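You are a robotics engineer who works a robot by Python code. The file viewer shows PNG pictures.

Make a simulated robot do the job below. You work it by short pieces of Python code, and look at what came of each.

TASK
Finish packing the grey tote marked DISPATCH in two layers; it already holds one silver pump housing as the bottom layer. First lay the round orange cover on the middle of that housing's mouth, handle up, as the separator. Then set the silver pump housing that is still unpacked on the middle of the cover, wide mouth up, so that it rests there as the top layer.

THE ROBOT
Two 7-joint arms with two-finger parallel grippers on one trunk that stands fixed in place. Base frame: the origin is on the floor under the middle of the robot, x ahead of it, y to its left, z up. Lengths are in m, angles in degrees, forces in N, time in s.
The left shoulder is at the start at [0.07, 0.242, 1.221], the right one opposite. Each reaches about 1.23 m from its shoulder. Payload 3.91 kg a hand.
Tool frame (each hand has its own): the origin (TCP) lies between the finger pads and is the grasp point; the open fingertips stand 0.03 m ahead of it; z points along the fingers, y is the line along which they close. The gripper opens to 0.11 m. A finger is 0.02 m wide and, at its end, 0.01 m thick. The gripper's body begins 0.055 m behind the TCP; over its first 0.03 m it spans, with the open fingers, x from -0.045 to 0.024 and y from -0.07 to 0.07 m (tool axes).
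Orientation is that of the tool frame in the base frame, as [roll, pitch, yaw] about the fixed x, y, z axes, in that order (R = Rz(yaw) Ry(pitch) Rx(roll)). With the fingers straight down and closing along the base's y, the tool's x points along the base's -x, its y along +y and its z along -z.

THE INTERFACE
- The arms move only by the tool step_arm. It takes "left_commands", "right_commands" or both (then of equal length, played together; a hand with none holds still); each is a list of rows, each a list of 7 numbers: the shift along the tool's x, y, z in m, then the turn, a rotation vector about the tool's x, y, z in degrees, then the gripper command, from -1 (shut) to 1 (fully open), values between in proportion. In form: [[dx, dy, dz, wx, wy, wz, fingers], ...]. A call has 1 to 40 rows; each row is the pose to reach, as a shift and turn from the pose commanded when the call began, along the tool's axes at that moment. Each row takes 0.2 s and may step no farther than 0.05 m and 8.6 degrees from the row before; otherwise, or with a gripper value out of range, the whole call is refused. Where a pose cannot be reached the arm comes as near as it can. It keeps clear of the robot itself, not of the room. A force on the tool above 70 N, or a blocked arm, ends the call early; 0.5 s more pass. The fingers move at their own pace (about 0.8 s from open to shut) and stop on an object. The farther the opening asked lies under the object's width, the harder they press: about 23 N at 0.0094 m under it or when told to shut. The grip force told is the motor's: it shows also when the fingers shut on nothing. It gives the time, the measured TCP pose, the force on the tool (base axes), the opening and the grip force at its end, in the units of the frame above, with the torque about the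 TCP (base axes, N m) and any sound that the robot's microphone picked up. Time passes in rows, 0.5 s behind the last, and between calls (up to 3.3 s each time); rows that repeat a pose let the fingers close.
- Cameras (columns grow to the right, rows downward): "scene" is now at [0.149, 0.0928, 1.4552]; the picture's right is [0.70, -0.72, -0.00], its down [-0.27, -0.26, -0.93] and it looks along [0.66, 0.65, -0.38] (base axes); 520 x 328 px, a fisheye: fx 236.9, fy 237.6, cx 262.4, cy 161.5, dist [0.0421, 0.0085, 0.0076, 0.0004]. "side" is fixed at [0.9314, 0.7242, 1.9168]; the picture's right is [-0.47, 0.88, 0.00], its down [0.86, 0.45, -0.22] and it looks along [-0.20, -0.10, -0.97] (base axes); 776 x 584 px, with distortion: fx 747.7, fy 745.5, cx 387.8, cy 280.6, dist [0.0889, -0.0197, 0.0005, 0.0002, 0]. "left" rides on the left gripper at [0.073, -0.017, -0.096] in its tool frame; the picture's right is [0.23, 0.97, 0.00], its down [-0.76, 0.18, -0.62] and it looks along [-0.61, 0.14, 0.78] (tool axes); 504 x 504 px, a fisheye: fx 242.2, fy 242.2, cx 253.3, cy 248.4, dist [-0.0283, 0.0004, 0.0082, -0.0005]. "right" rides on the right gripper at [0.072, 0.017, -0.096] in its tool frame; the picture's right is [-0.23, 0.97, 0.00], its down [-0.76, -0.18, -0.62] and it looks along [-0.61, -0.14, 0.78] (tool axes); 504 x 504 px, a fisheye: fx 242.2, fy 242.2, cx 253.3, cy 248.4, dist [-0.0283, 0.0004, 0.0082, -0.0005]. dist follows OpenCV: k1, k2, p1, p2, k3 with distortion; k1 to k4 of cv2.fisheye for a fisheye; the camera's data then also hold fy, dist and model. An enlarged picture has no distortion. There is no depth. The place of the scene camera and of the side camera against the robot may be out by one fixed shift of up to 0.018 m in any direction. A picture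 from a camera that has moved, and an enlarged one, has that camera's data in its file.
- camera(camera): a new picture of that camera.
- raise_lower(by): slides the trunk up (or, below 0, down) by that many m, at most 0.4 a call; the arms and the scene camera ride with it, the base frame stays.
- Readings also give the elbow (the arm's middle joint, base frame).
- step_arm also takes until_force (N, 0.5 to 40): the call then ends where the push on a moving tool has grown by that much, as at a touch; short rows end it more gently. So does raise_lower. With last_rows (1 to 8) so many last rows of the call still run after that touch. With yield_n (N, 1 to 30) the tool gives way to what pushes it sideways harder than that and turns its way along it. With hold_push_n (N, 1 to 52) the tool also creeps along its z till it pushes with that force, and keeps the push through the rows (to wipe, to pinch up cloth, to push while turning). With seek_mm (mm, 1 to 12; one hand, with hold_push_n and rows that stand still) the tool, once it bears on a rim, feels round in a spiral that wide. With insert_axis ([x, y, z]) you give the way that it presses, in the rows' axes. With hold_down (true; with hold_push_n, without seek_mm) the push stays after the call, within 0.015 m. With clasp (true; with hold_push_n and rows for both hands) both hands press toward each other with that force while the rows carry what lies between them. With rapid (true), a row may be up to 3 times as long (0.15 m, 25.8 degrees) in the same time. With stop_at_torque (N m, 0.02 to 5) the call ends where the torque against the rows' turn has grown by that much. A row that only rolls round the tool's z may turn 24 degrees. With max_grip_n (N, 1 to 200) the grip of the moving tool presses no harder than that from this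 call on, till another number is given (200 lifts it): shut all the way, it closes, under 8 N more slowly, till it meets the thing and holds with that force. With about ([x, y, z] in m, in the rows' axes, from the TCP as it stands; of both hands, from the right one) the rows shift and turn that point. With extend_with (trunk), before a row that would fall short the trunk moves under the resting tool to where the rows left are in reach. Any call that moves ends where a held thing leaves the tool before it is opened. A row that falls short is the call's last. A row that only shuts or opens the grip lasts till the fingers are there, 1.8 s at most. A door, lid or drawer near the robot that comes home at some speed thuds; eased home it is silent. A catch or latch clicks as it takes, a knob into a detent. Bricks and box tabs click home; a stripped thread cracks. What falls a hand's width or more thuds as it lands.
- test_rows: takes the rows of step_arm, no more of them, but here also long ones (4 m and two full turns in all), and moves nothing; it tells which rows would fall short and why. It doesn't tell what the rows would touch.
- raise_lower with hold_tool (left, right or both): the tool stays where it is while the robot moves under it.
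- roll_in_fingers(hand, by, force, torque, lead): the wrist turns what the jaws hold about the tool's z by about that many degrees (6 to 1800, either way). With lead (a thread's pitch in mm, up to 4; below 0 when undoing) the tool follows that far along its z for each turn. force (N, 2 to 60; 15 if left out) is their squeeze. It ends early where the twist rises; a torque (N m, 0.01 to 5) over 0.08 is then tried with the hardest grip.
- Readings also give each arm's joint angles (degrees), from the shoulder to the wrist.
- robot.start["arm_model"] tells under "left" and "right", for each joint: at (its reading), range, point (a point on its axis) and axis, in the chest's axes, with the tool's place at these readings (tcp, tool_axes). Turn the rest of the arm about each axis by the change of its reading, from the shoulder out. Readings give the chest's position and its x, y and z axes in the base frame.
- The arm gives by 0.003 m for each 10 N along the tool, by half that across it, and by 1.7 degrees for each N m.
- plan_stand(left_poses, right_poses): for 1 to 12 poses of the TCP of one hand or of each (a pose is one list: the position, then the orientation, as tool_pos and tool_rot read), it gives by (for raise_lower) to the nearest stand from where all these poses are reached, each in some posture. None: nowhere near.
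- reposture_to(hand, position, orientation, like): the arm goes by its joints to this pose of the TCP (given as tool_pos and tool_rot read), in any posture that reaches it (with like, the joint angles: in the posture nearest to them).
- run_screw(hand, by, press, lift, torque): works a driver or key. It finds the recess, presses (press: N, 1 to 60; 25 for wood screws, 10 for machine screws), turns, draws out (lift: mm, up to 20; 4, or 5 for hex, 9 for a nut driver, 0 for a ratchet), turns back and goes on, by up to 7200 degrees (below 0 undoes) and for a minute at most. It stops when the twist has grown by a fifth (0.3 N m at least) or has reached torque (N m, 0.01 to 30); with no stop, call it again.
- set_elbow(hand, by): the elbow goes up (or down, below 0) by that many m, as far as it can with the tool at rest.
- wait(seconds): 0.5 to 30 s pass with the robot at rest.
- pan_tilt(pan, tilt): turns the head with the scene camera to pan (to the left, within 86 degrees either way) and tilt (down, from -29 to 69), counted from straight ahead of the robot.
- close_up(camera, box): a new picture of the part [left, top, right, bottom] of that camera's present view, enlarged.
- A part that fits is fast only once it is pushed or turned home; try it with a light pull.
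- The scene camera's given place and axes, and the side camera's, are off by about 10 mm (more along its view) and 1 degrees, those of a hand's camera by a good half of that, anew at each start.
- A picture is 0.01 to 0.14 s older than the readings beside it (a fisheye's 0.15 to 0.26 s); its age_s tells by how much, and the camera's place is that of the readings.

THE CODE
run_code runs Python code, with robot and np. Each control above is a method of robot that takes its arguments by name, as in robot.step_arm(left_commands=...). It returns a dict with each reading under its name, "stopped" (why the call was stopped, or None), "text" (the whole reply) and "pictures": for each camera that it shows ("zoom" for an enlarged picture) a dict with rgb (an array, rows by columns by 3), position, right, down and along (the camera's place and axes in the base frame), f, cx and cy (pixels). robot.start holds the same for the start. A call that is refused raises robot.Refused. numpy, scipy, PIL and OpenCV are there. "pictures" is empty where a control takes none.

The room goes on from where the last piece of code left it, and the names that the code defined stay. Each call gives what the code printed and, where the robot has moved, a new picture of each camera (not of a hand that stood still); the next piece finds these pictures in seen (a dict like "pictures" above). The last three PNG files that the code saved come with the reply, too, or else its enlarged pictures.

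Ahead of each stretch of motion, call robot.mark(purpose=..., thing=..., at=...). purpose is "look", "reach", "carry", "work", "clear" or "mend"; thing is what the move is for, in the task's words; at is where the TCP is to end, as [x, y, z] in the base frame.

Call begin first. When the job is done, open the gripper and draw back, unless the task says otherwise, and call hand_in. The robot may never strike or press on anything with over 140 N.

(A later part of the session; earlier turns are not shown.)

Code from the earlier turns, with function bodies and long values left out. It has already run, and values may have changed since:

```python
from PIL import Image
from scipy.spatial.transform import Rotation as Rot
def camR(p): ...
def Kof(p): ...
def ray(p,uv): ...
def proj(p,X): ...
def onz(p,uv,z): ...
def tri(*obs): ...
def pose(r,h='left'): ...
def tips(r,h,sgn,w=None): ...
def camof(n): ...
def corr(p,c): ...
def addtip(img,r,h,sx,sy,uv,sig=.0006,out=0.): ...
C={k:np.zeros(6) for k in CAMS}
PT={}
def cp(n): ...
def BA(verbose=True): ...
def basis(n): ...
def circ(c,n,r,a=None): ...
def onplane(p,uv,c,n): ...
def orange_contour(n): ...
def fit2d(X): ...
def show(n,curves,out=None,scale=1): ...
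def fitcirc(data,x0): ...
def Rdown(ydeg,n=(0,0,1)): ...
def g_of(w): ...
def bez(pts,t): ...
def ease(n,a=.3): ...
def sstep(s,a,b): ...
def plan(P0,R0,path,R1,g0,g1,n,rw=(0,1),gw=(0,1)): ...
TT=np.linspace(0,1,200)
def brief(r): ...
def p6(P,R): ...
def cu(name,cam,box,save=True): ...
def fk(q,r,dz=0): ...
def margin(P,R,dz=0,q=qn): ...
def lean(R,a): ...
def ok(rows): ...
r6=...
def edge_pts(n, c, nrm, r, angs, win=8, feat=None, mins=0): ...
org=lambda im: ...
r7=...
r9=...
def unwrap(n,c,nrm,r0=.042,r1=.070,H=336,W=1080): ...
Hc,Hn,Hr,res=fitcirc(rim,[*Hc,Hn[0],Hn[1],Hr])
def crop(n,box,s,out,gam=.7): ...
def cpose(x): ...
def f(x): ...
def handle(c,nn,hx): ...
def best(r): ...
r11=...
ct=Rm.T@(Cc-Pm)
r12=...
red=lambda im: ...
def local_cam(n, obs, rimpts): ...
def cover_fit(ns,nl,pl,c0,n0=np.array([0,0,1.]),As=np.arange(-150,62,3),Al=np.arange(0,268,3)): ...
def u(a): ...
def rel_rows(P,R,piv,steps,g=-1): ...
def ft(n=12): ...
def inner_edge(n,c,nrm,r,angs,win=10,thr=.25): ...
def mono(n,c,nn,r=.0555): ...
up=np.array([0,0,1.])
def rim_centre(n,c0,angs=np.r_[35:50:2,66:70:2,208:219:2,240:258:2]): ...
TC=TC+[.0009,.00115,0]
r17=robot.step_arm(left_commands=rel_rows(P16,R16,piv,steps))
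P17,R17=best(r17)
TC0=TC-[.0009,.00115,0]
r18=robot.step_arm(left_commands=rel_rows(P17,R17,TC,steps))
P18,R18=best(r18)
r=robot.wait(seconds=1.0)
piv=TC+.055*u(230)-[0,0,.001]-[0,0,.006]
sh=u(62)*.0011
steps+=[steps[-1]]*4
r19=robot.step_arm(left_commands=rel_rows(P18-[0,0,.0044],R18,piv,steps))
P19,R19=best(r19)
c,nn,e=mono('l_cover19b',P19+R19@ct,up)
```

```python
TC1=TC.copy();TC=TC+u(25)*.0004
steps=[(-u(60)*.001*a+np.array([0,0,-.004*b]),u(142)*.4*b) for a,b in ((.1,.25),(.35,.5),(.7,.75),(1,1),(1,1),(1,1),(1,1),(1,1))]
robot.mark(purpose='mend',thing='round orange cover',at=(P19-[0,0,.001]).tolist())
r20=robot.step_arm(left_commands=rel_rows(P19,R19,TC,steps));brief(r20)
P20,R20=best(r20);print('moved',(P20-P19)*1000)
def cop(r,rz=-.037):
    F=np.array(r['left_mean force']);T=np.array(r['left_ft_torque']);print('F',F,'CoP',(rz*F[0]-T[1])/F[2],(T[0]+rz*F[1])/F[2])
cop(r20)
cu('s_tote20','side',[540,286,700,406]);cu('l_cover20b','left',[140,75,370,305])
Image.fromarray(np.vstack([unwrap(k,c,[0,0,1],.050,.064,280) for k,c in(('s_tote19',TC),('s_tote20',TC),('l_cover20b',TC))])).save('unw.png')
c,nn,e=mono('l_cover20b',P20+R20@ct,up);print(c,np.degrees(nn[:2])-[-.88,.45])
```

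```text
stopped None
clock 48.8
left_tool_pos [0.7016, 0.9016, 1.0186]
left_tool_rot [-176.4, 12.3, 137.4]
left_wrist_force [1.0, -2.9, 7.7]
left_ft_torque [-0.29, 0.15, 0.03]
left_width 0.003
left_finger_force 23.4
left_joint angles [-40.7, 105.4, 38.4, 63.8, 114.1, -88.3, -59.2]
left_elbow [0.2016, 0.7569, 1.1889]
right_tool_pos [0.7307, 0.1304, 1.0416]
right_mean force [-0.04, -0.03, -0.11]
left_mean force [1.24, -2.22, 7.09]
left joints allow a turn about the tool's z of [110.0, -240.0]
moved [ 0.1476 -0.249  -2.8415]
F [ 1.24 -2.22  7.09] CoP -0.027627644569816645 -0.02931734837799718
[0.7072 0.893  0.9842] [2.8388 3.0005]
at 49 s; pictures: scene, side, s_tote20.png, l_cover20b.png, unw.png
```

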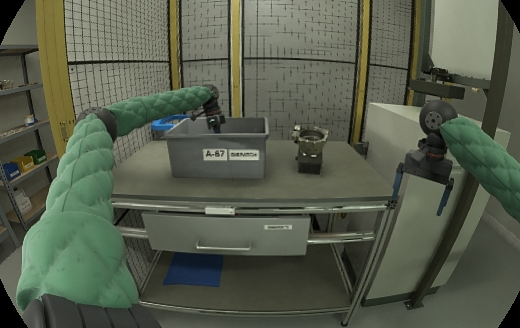

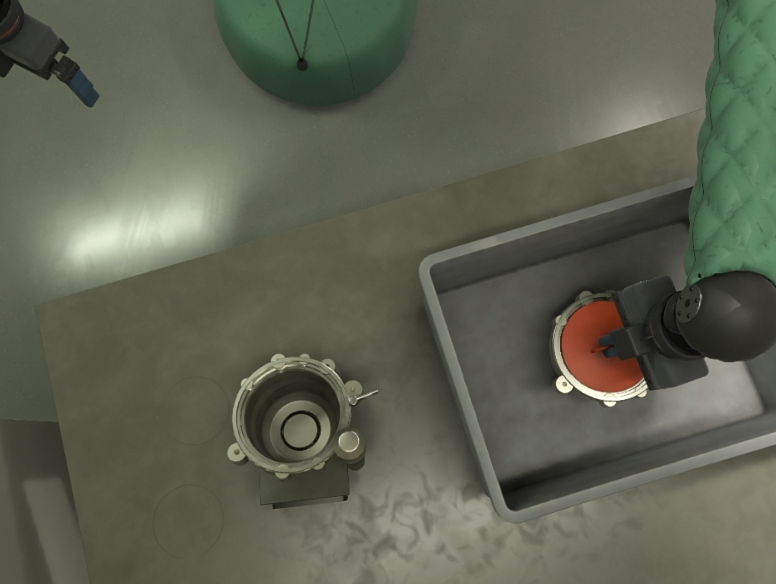

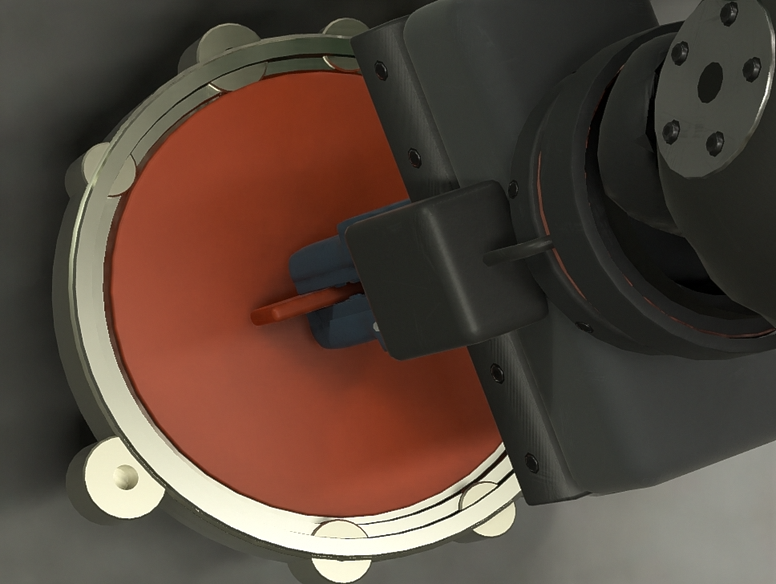

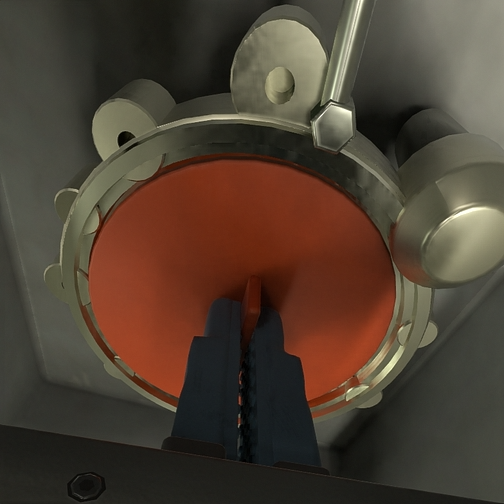

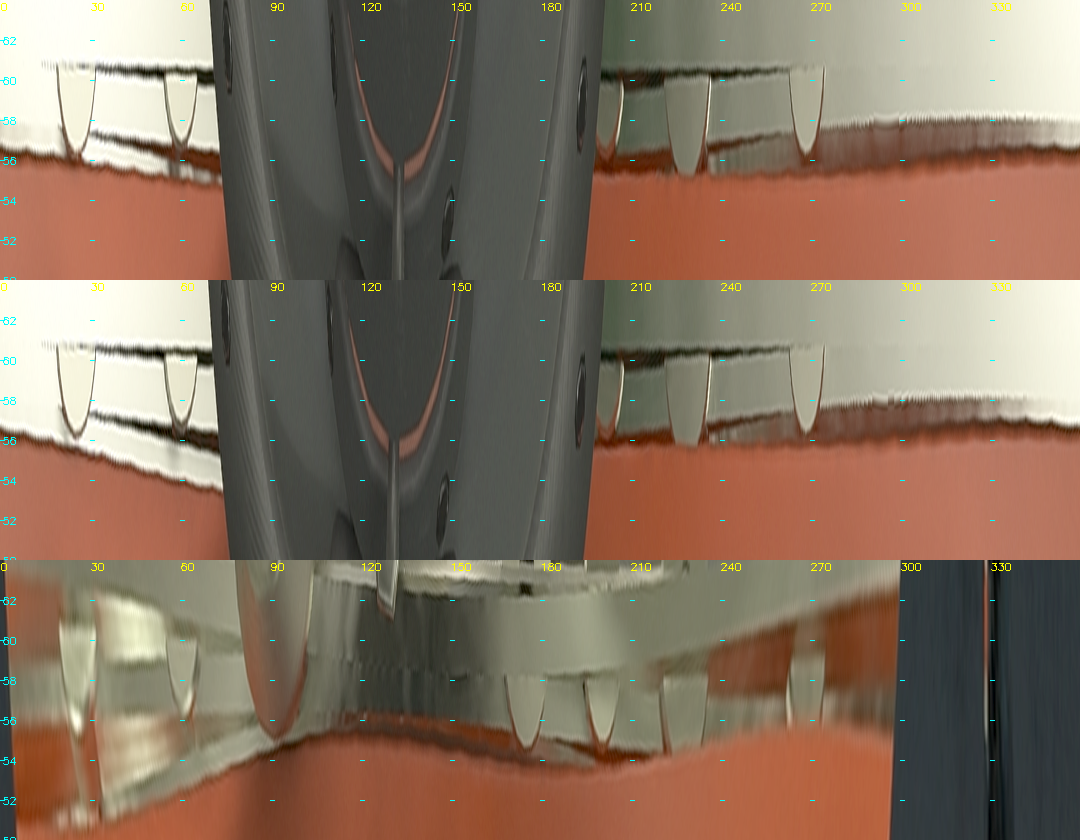

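```python
ctm=np.array([-.0005,0,.0355])
def Qof(t): return Rot.from_rotvec([-t[1],t[0],0],degrees=True).as_matrix()
# cover state: [x, y, z (mm, from the mouth's axis at lug height), tilt toward +x, tilt toward +y (deg)]
def mk(d,e,z,ta,tb): p=d*u(126.5)+e*u(36.5);t=ta*u(306.5)+tb*u(36.5);return np.array([p[0],p[1],z,t[0],t[1]])
p=.2*u(52)+.45*u(142);A=np.array([p[0],p[1],-8.1,2.22,2.33])
RL=Qof([.43,.04]).T@R17
def tool_of(a): R=Qof(a[3:])@RL;return TC+a[:3]/1000-R@ctm,R
def cover_rows(A0,seq,g=-1):
    P0,R0=tool_of(A0);out=[]
    for a in seq:
        P,R=tool_of(a);out.append([*map(float,R0.T@(P-P0)),*map(float,Rot.from_matrix(R0.T@R).as_rotvec(degrees=True)),g])
    return out
def seg(a,b,n): return [a+(b-a)*(i+1)/n for i in range(n)]
def zc(zch,d,ta): return zch+(11+d)*np.tan(np.radians(ta))
Aa=mk(.3,.2,-2.5,1,3.0)
A1=mk(.45,.3,zc(-1.4,.45,7),7,1.8);A2=mk(3.2,1.0,zc(-1.4,3.2,9),9,1.8);A3=mk(3.2,1.0,zc(-2.5,3.2,9),9,0)
seq=seg(A,Aa,2)+seg(Aa,A1,5)+seg(A1,A2,4)+seg(A2,A3,4)+[A3]*3
robot.mark(purpose='mend',thing='round orange cover',at=tool_of(A3)[0].tolist())
r21=robot.step_arm(left_commands=cover_rows(A,seq));brief(r21);A=A3
P21,R21=best(r21);cop(r21)
cu('s_tote21','side',[540,286,700,406]);cu('l_cover21b','left',[140,75,370,305])
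Image.fromarray(np.vstack([unwrap(k,c,[0,0,1],.050,.064,280) for k,c in(('s_tote20',TC),('s_tote21',TC),('l_cover21b',TC))])).save('unw.png')
c,nn,e=mono('l_cover21b',P21+R21@ctm,Qof(A[3:])@up);print(c,np.degrees(nn[:2])-[-.88,.45],A)
```

```text
stopped None
clock 52.5
left_tool_pos [0.7041, 0.8972, 1.0244]
left_tool_rot [178.0, 3.0, 136.5]
left_wrist_force [0.7, -0.5, -0.2]
left_ft_torque [-0.03, 0.0, 0.02]
left_width 0.003
left_finger_force 23.0
left_joint angles [-37.4, 106.5, 35.3, 68.1, 104.5, -87.9, -55.3]
left_elbow [0.2015, 0.7543, 1.203]
right_tool_pos [0.7307, 0.1306, 1.0416]
right_mean force [0.26, 0.05, 0.13]
left_mean force [0.03, -0.13, -0.16]
left joints allow a turn about the tool's z of [110.0, -230.0]
F [ 0.03 -0.13 -0.16] CoP 0.006937499999999999 0.15743749999999998
[0.7061 0.8969 0.989 ] [ 5.1573 -7.6498] [-1.0996  3.1672 -0.2509  5.3534 -7.2347]
at 53 s; pictures: scene, left, side, s_tote21.png, l_cover21b.png, unw.png
```

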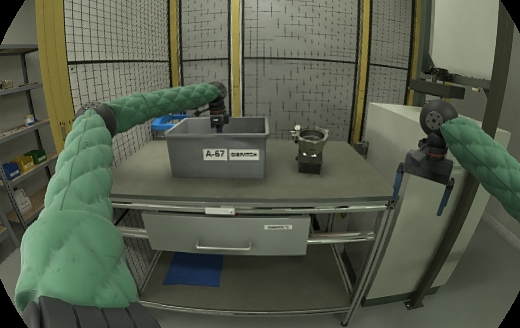

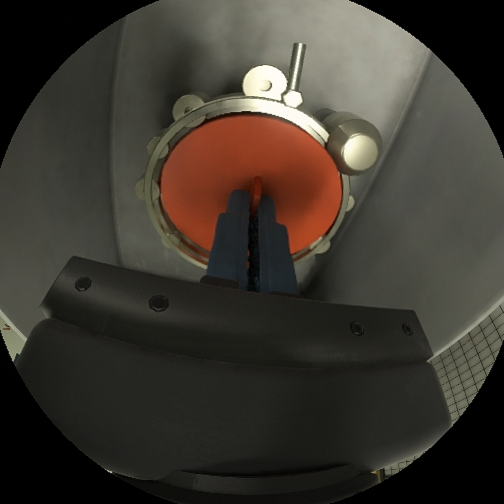

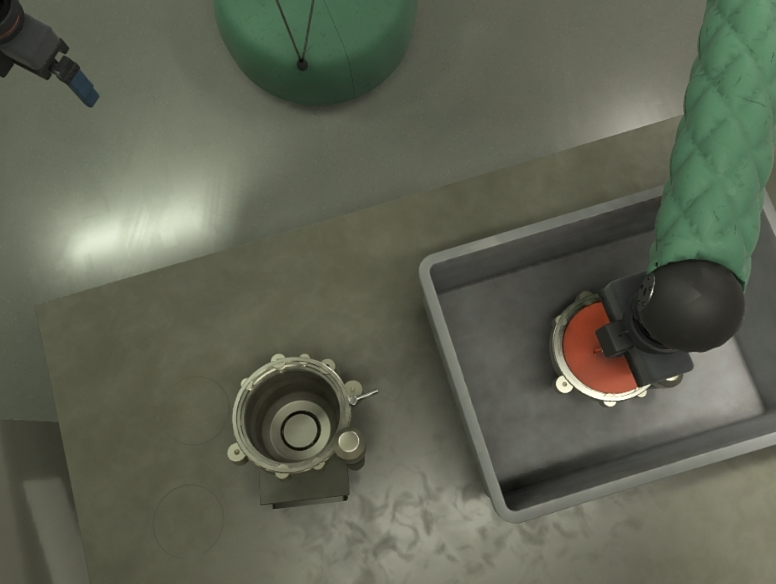

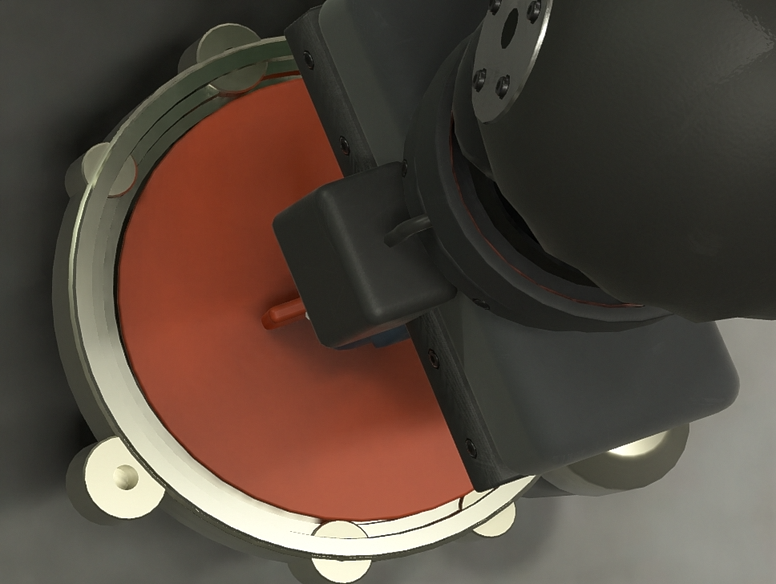

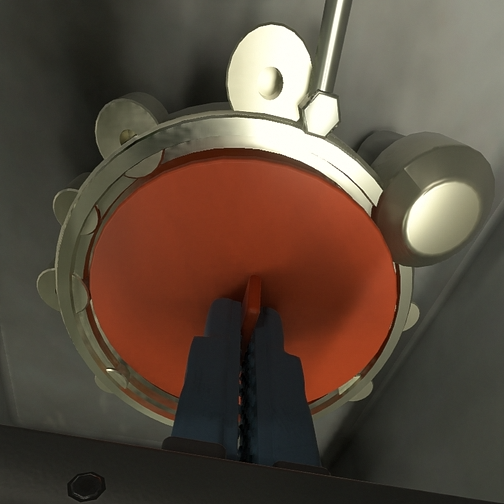

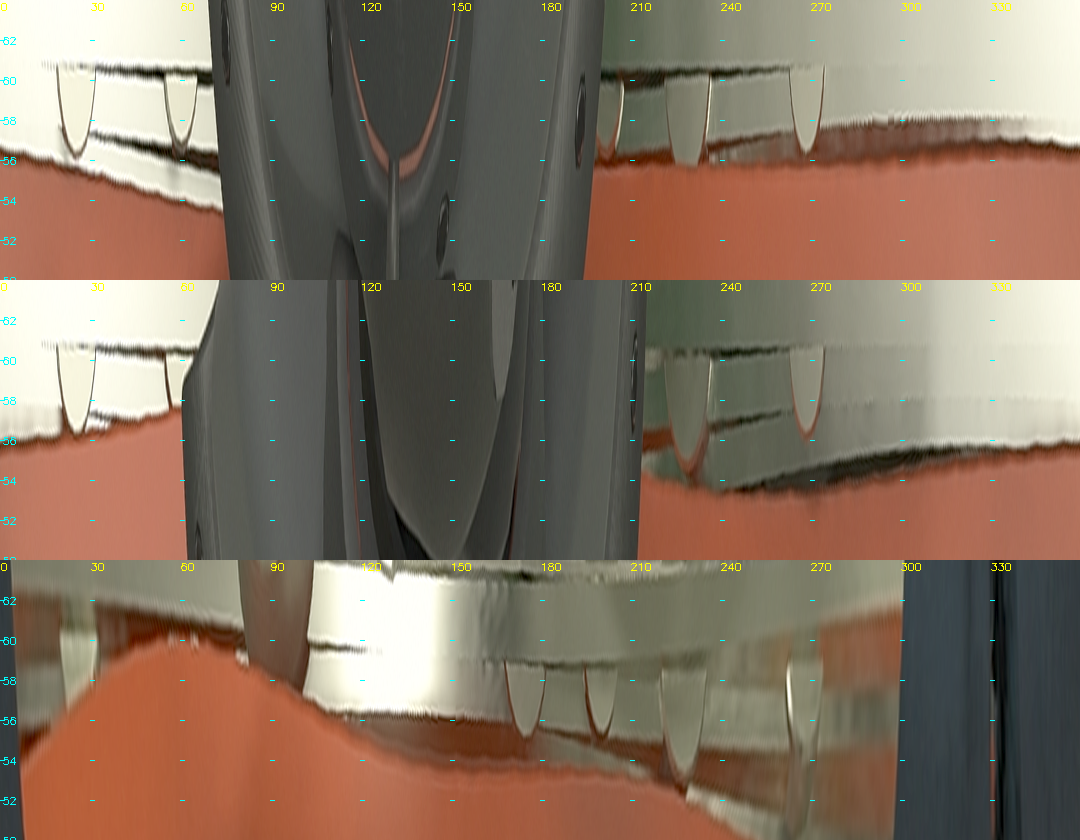

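```python
A4=mk(.9,.35,zc(-3.0,.9,5.5),5.5,0);A5=mk(.6,.35,-3.8,0,0)
seq=seg(A,A4,4)+seg(A4,A5,6)+[A5]*4
robot.mark(purpose='mend',thing='round orange cover',at=tool_of(A5)[0].tolist())
r22=robot.step_arm(left_commands=cover_rows(A,seq));brief(r22);A=A5
P22,R22=best(r22);cop(r22)
cu('s_tote22','side',[540,286,700,406]);cu('l_cover22b','left',[140,75,370,305])
Image.fromarray(np.vstack([unwrap(k,c,[0,0,1],.050,.064,280) for k,c in(('s_tote19',TC),('s_tote22',TC),('l_cover22b',TC))])).save('unw.png')
c,nn,e=mono('l_cover22b',P22+R22@ctm,Qof(A[3:])@up);print(c,np.degrees(nn[:2])-[-.88,.45],A)
```

```text
stopped None
clock 55.4
left_tool_pos [0.7011, 0.8993, 1.0219]
left_tool_rot [179.5, 12.2, 136.6]
left_wrist_force [-2.7, -2.0, 1.9]
left_ft_torque [0.05, 0.03, 0.0]
left_width 0.003
left_finger_force 23.3
left_joint angles [-38.0, 103.8, 37.7, 67.0, 110.3, -85.7, -57.7]
left_elbow [0.1879, 0.7631, 1.1829]
right_tool_pos [0.7307, 0.1306, 1.0415]
right_mean force [-0.16, 0.46, 0.13]
left_mean force [-1.75, -1.11, 2.7]
left joints allow a turn about the tool's z of [110.0, -250.0]
F [-1.75 -1.11  2.7 ] CoP 0.01287037037037037 0.03372962962962963
[0.7064 0.8944 0.9871] [-0.1409 -0.2533] [-0.0755  0.6905 -3.8     0.      0.    ]
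at 55 s; pictures: scene, left, side, s_tote22.png, l_cover22b.png, unw.png
```

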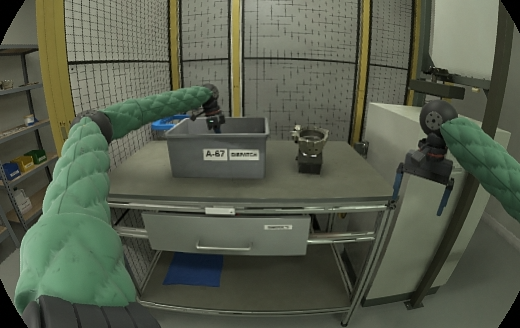

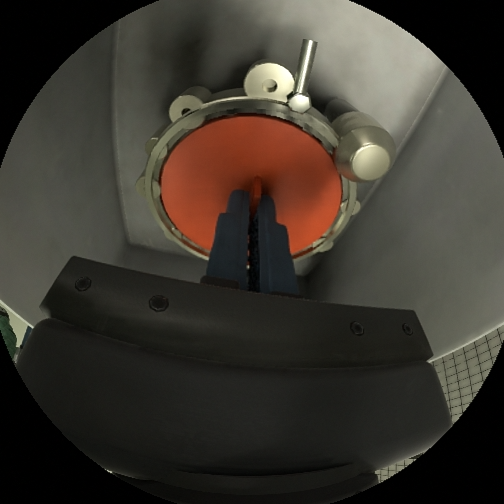

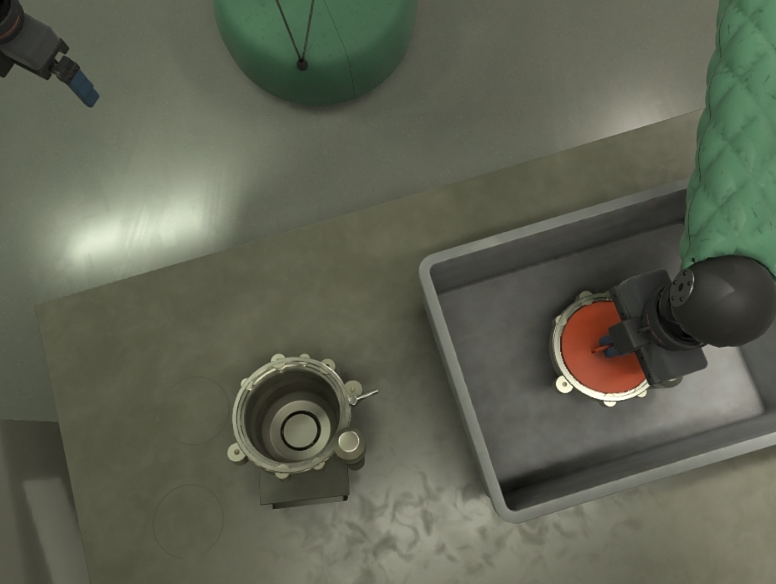

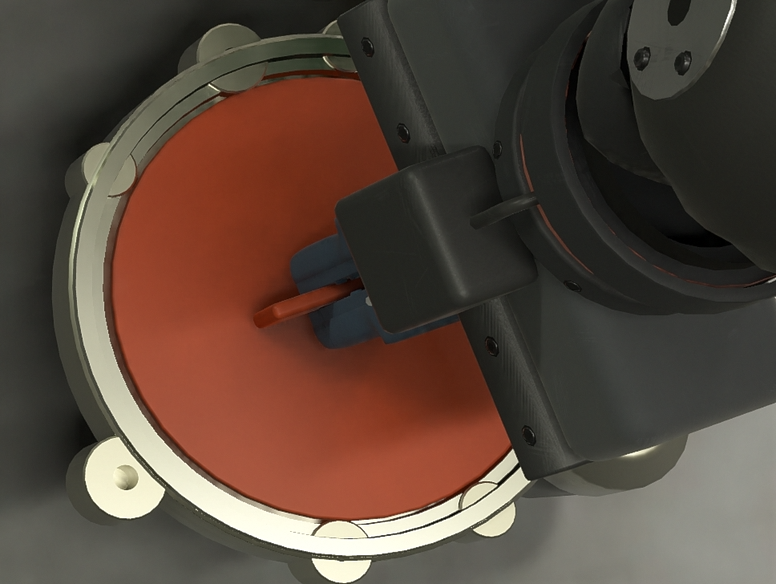

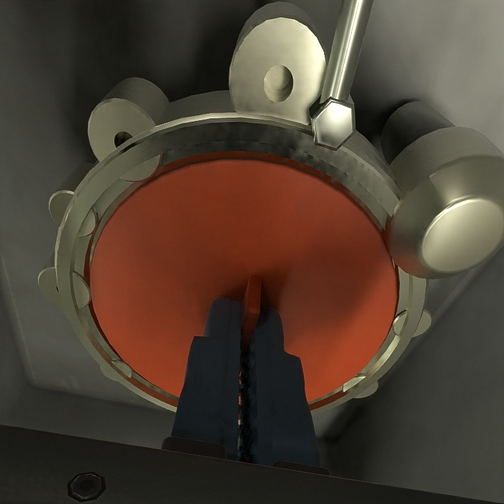

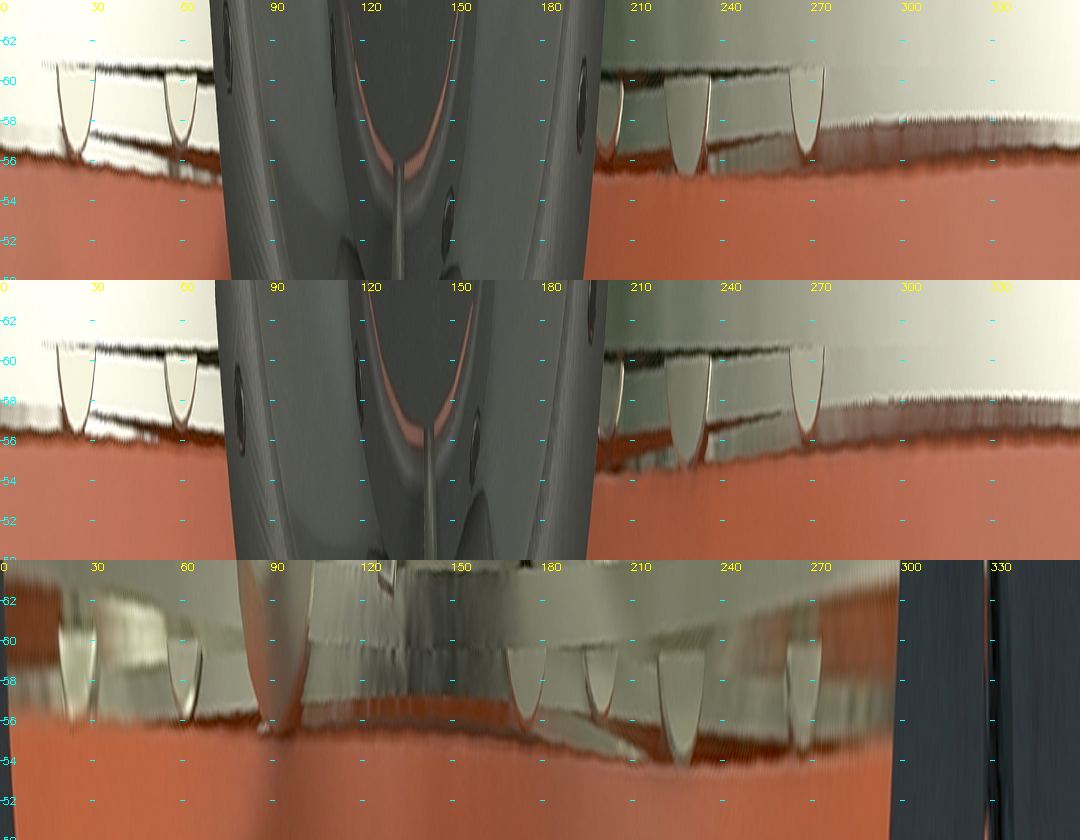

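```python
A6=mk(.5,-.05,-9.0,0,0)
seq=seg(A,A6,4)+[A6]*4
robot.mark(purpose='mend',thing='round orange cover',at=(P22-[0,0,.001]).tolist())
r23=robot.step_arm(left_commands=cover_rows(A,seq));brief(r23);A=A6
P23,R23=best(r23);cop(r23)
cu('s_tote23','side',[540,286,700,406]);cu('l_cover23b','left',[140,75,370,305])
Image.fromarray(np.vstack([unwrap(k,c,[0,0,1],.050,.064,280) for k,c in(('s_tote22',TC),('s_tote23',TC),('l_cover23b',TC))])).save('unw.png')
c,nn,e=mono('l_cover23b',P23+R23@ctm,up);print(c,np.degrees(nn[:2])-[-.88,.45],A)
```

```text
stopped None
clock 57.1
left_tool_pos [0.7002, 0.8996, 1.0194]
left_tool_rot [179.1, 12.3, 136.6]
left_wrist_force [0.0, 2.3, 7.2]
left_ft_torque [0.09, -0.13, -0.01]
left_width 0.003
left_finger_force 22.8
left_joint angles [-37.9, 103.6, 37.7, 67.3, 110.0, -85.3, -57.5]
left_elbow [0.1878, 0.7622, 1.1815]
right_tool_pos [0.7306, 0.1305, 1.0416]
right_mean force [-0.02, -0.04, -0.21]
left_mean force [-0.31, 1.26, 7.02]
left joints allow a turn about the tool's z of [110.0, -250.0]
F [-0.31  1.26  7.02] CoP 0.020152421652421655 0.00617948717948718
[0.707  0.8939 0.9853] [-0.6136 -0.0631] [-0.3376  0.3722 -9.      0.      0.    ]
at 57 s; pictures: scene, side, s_tote23.png, l_cover23b.png, unw.png
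```

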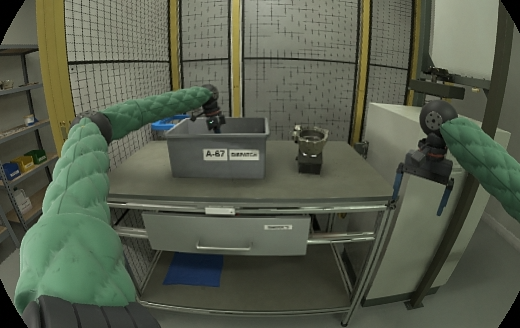

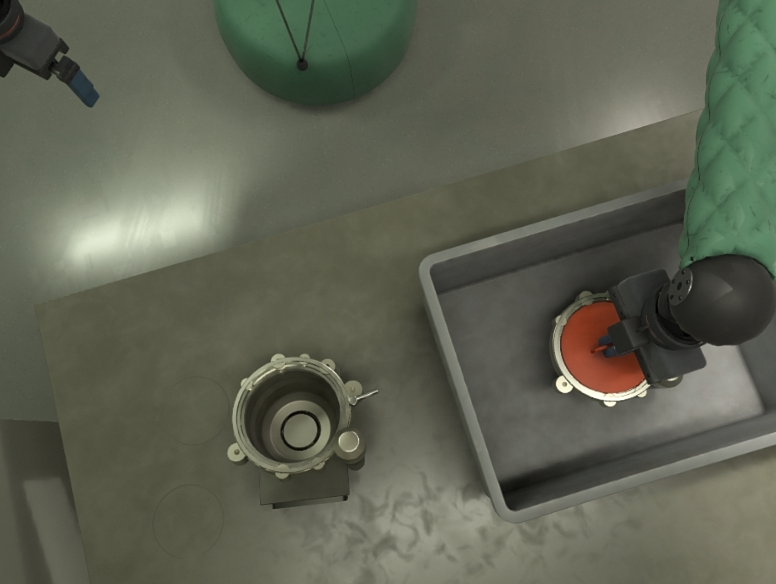

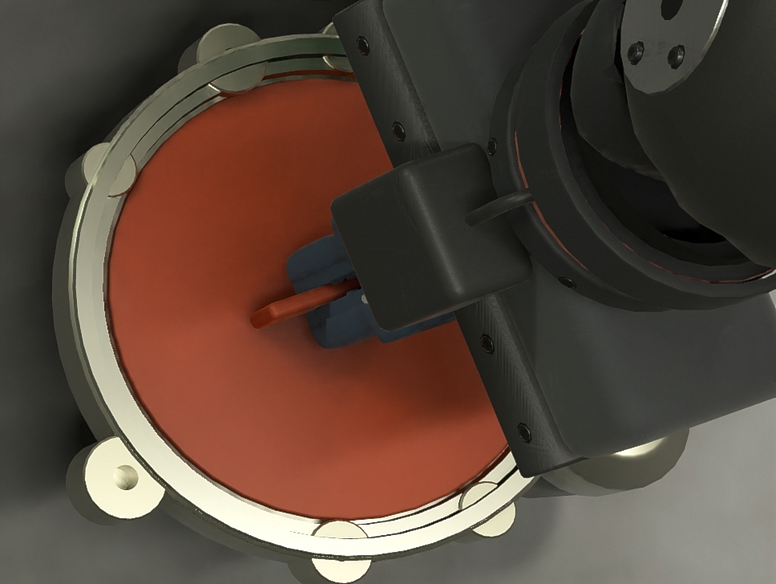

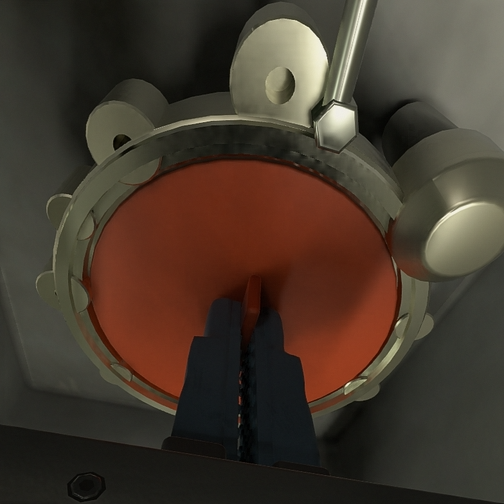

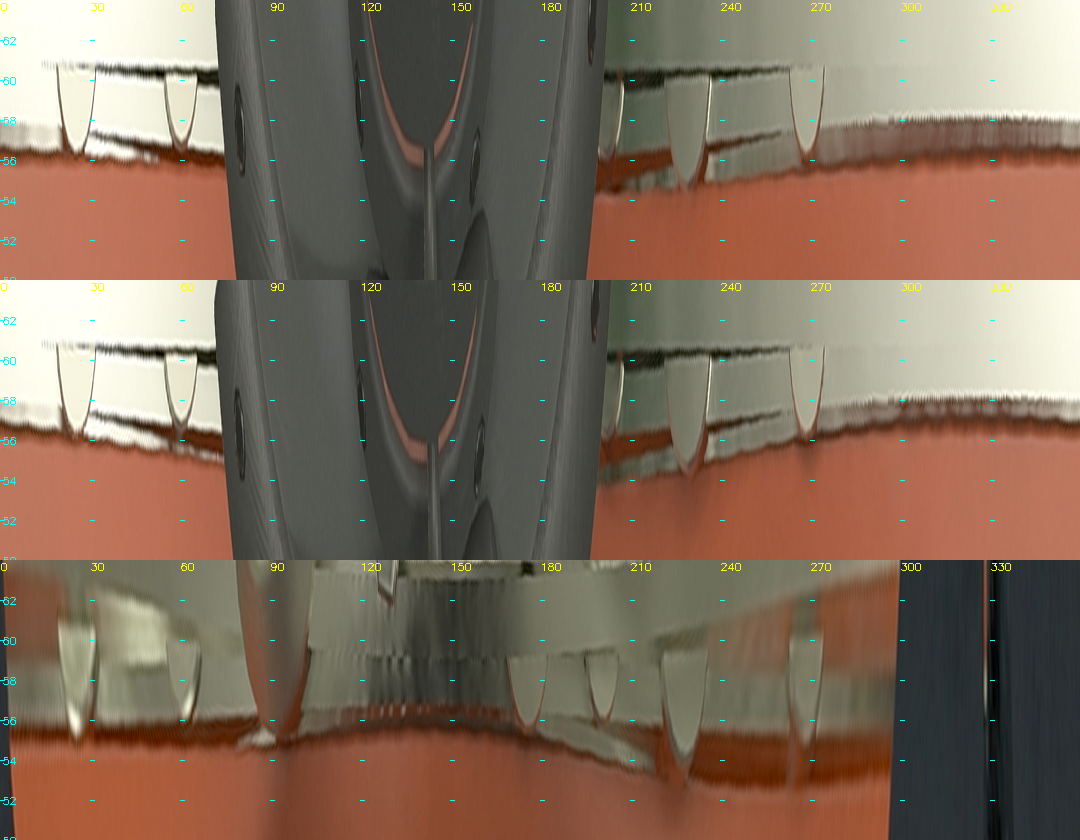

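```python
A7=mk(.6,.2,-17.0,0,.5)
seq=seg(A,A7,4)+[A7]*4
robot.mark(purpose='mend',thing='round orange cover',at=(P23-[0,0,.002]).tolist())
r24=robot.step_arm(left_commands=cover_rows(A,seq));brief(r24);A=A7
P24,R24=best(r24);cop(r24)
cu('s_tote24','side',[540,286,700,406]);cu('l_cover24b','left',[140,75,370,305])
c,nn,e=mono('l_cover24b',P24+R24@ctm,up);print(c,np.degrees(nn[:2])-[-.88,.45],A,(c-P24)@R24)
```

```text
stopped None
clock 58.9
left_tool_pos [0.7018, 0.8997, 1.019]
left_tool_rot [179.6, 12.4, 136.6]
left_wrist_force [-5.3, 3.0, 21.5]
left_ft_torque [0.01, -0.17, -0.02]
left_width 0.003
left_finger_force 23.2
left_joint angles [-38.8, 104.1, 37.6, 66.4, 111.1, -85.2, -58.2]
left_elbow [0.1908, 0.7617, 1.183]
right_tool_pos [0.7304, 0.1301, 1.0418]
right_mean force [0.11, 0.27, -0.05]
left_mean force [-4.82, 1.37, 21.73]
left joints allow a turn about the tool's z of [110.0, -250.0]
F [-4.82  1.37 21.73] CoP 0.01603037275655775 -0.0018725264611136677
[0.7076 0.8931 0.9838] [-1.0704  0.5736] [ -0.1961   0.6013 -17.       0.4019   0.2974] [-0.0012 -0.0003  0.0358]
at 59 s; pictures: scene, side, s_tote24.png, l_cover24b.png
```

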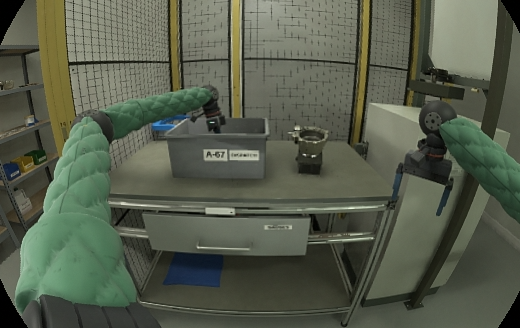

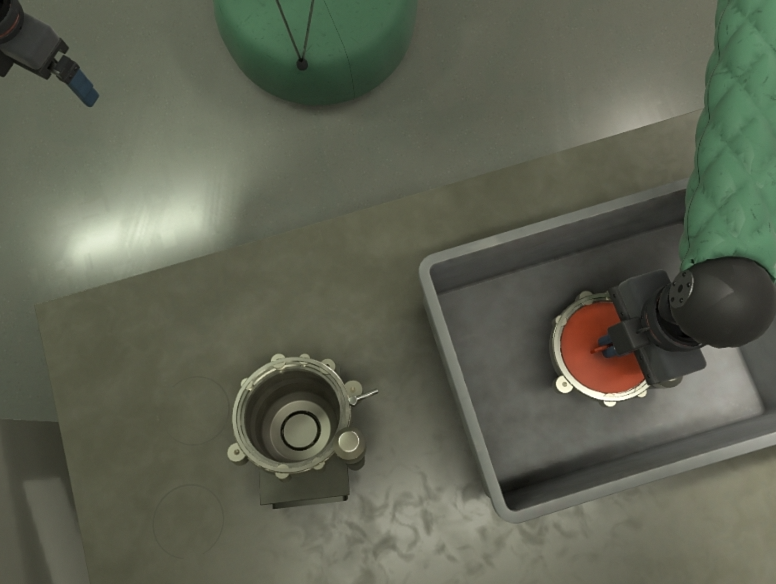

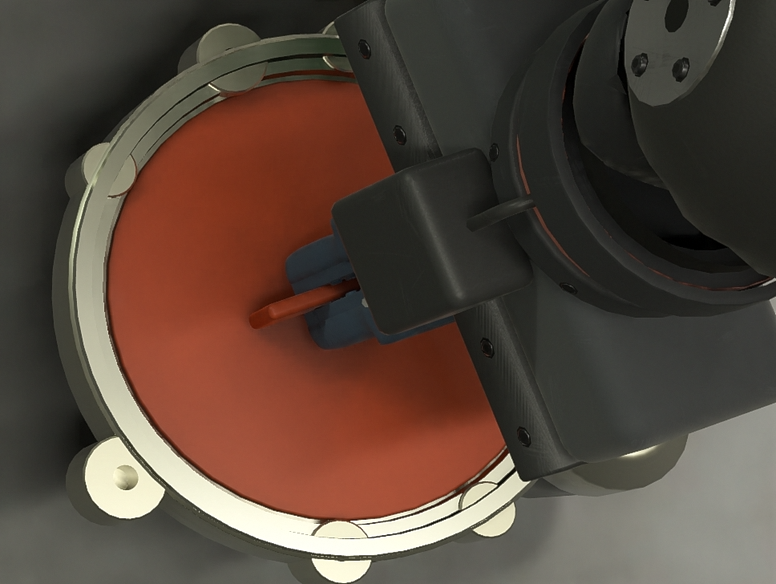

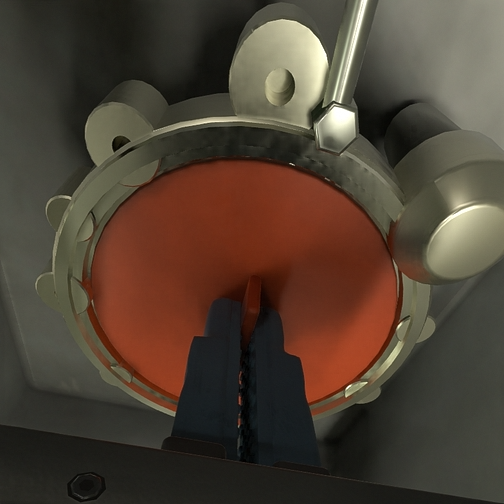

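```python
A8=mk(.2,.3,-6.0,-.5,0)
rows=cover_rows(A,seg(A,A8,3));rows.append(rows[-1][:6]+[g_of(.03)])
robot.mark(purpose='clear',thing='round orange cover',at=P24.tolist())
r25=robot.step_arm(left_commands=rows);brief(r25);A=A8
P25,R25=best(r25)
cu('s_tote25','side',[540,286,700,406]);cu('l_cover25b','left',[140,75,370,305])
c,nn,e=mono('l_cover25b',P25+R25@ctm,up);print(c,np.degrees(nn[:2])-[-.88,.45])
```

```text
stopped None
clock 60.1
left_tool_pos [0.7019, 0.9, 1.0191]
left_tool_rot [179.6, 12.4, 136.6]
left_wrist_force [-0.3, -0.3, -0.1]
left_ft_torque [-0.03, 0.01, 0.02]
left_width 0.0301
left_finger_force 0.0
left_joint angles [-37.9, 103.8, 37.5, 67.1, 110.5, -85.6, -57.7]
left_elbow [0.187, 0.7625, 1.184]
right_tool_pos [0.7309, 0.1308, 1.0418]
left joints allow a turn about the tool's z of [110.0, -250.0]
[0.7066 0.8936 0.9844] [-1.2645  0.0931]
at 60 s; pictures: scene, left, side, s_tote25.png, l_cover25b.png
```

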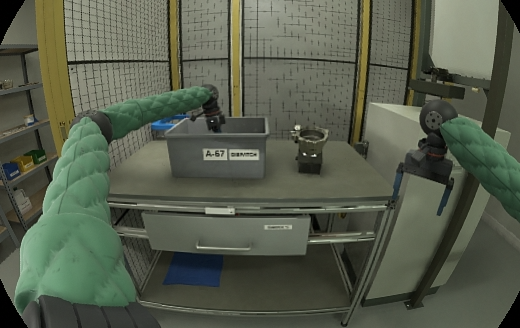

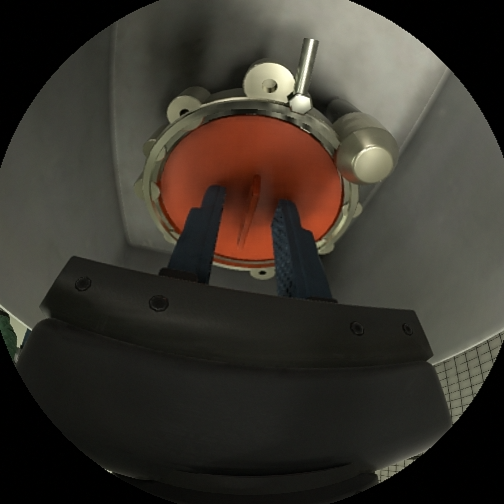

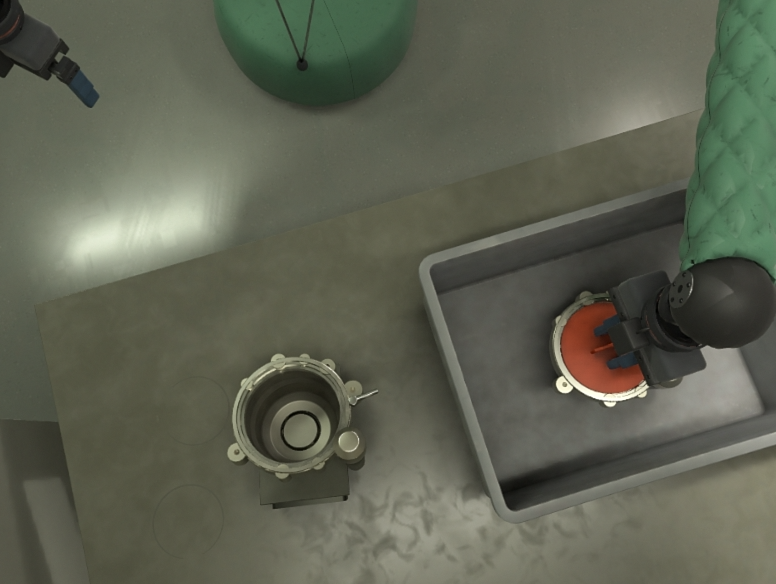

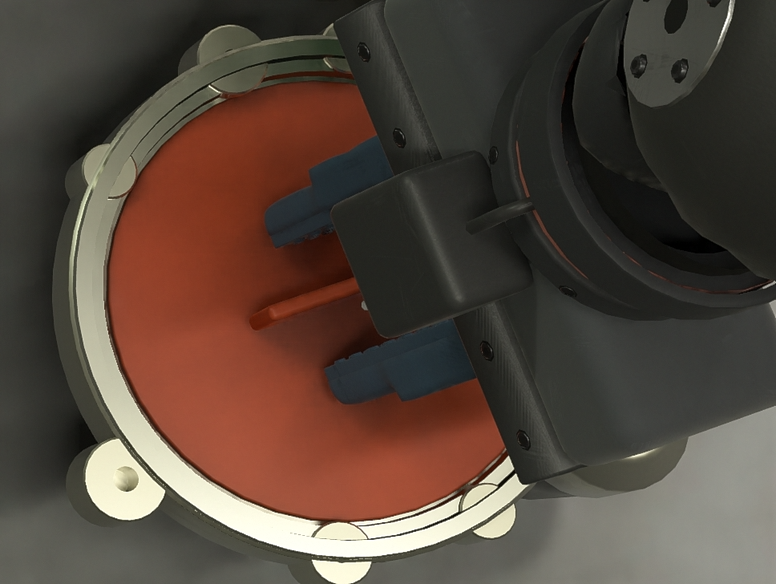

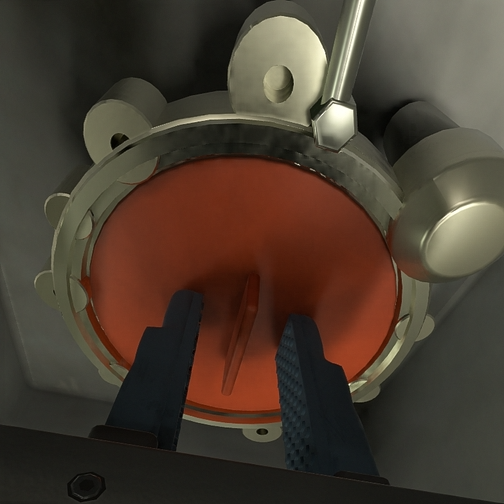

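```python
Hn=np.array([-.197,-.122,.973]);Hn/=np.linalg.norm(Hn)
cu('s_house25','side',[215,350,389,481],False)
uu,vv=proj(corr(robot.camera(camera='scene')['pictures']['scene'],C['scene']),Hc)[0];cu('sc_house25','scene',[uu-26,vv-12,uu+26,vv+40],False)
prof=[(.065,0),(.066,.021),(.056,.05),(.048,.078),(.043,.086)]
show('sc_house25',[circ(Hc-Hn*d,Hn,r,np.arange(120,310,4)) for r,d in prof],scale=2.2)
show('s_house25',[circ(Hc-Hn*d,Hn,r) for r,d in [(.065,0),(.0536,.008),(.0536,.035),(.035,.075),(.024,.075)]])
```

```text
at 60 s; pictures: sc_house25_ov.png, s_house25_ov.png
```

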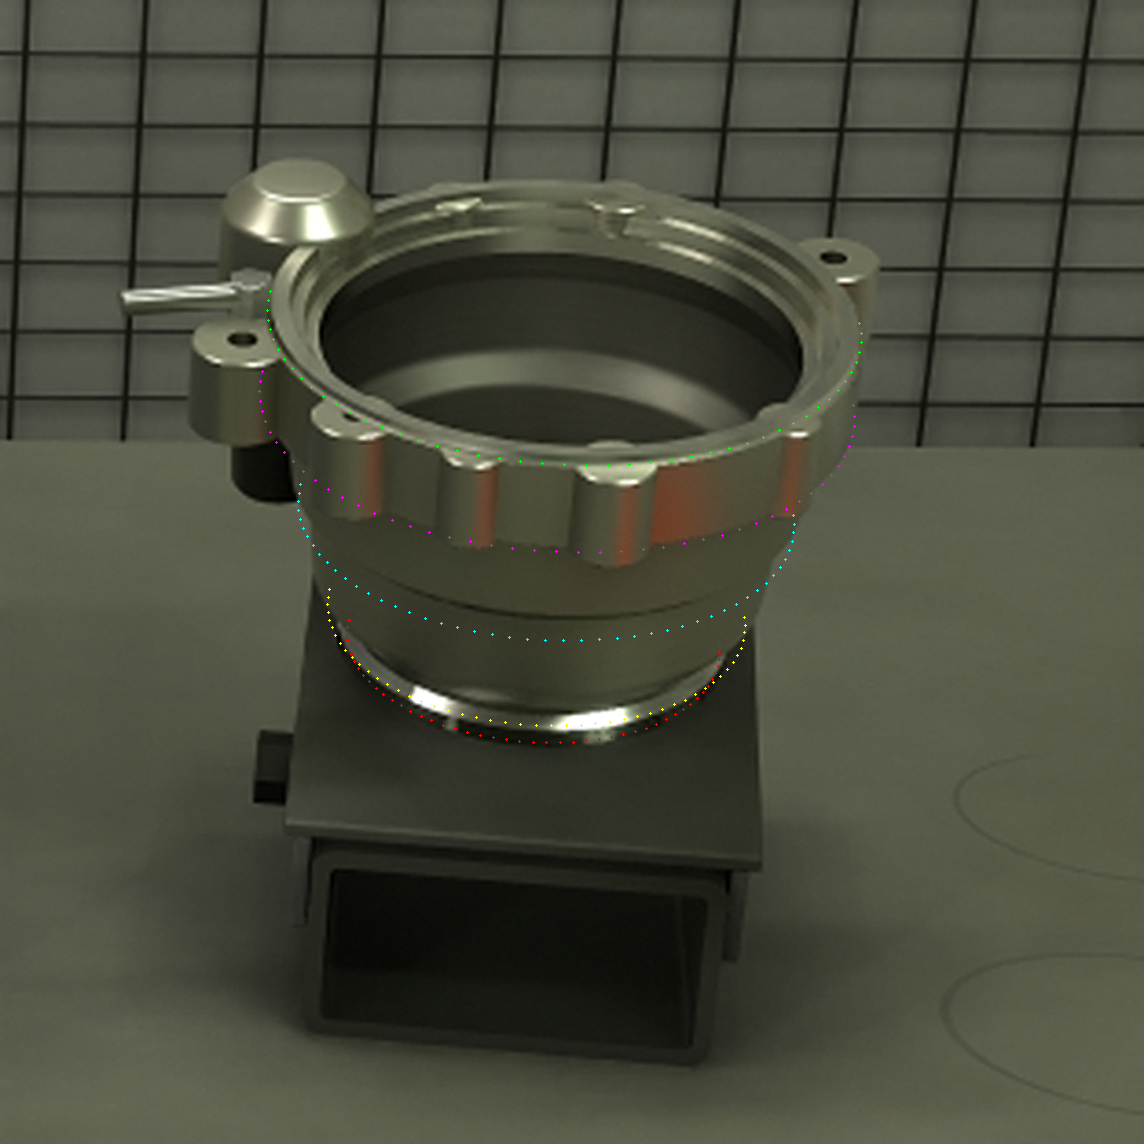

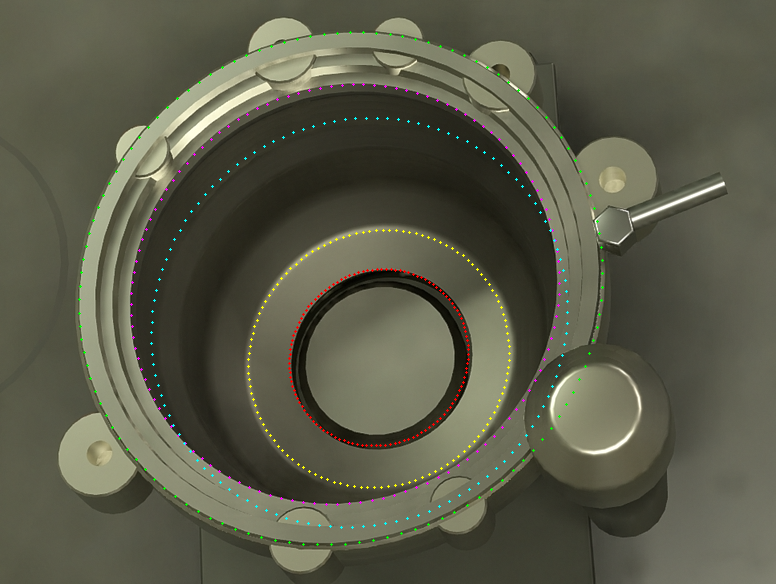

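```python
Hn=np.array([-.198,-.125,.972]);Hn/=np.linalg.norm(Hn)
er=u(300)-Hn*(u(300)@Hn);er/=np.linalg.norm(er);b=np.radians(15)
zt=-(Hn*np.cos(b)+er*np.sin(b));yt=-er*np.cos(b)+Hn*np.sin(b);RG=np.array([np.cross(yt,zt),yt,zt]).T
PG=Hc-Hn*.029+er*.0569
Pm,Rm=P25,R25
pre=PG-.075*zt
path=np.r_[bez([Pm,Pm+[0,0,.14],Pm+[0,0,.21],[.86,.68,1.20],pre-.12*zt,pre],TT),bez([pre,PG],TT)[1:]]
a=(path[:,:2]-PT['tFR'][:2])@np.array([-.7,.714]);clr=path[np.abs(a)<.06,2].min()-.04
m=np.hypot(*(path[:150,:2]-Hc[:2]).T)<.11;print('tips over tote rim',clr,'over housing',path[:150][m,2].min()-.04,'top',path[:,2].max())
rows=plan(Pm,Rm,path,RG,g_of(.03),g_of(.042),25,rw=(.05,.78),gw=(.15,.6))
if ok(rows) and clr>1.105:
    robot.mark(purpose='reach',thing='unpacked silver pump housing',at=PG.tolist())
    r26=robot.step_arm(left_commands=rows);brief(r26);print(p6(PG,RG),best(r26)[0])
    cu('s_tote26','side',[540,286,700,406]);cu('l_house26','left',[120,60,504,444])
    uu,vv=proj(corr(robot.camera(camera='scene')['pictures']['scene'],C['scene']),Hc)[0];cu('sc_house26','scene',[uu-24,vv-22,uu+36,vv+38])
```

```text
tips over tote rim 1.152150401616347 over housing 1.138723252091721 top 1.1958662910063946
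max step 0.0361 8.16
every row is in reach
stopped None
clock 65.5
left_tool_pos [0.9866, 0.5595, 1.0235]
left_tool_rot [164.7, 13.3, -150.1]
left_wrist_force [-1.0, -0.5, 0.3]
left_ft_torque [0.0, -0.02, -0.01]
left_width 0.0411
left_finger_force 0.0
left_joint angles [-58.4, 143.9, 39.3, 60.9, 106.4, -78.5, 45.5]
left_elbow [0.4695, 0.5413, 1.2906]
right_tool_pos [0.7308, 0.1305, 1.0415]
left joints allow a turn about the tool's z of [210.0, -120.0]
[0.9862042706253392, 0.5595725066173043, 1.0226641189629895, 164.46972191073266, 13.53435366589244, -150.0] [0.9867 0.559  1.0245]
at 66 s; pictures: scene, left, side, s_tote26.png, l_house26.png, sc_house26.png
```

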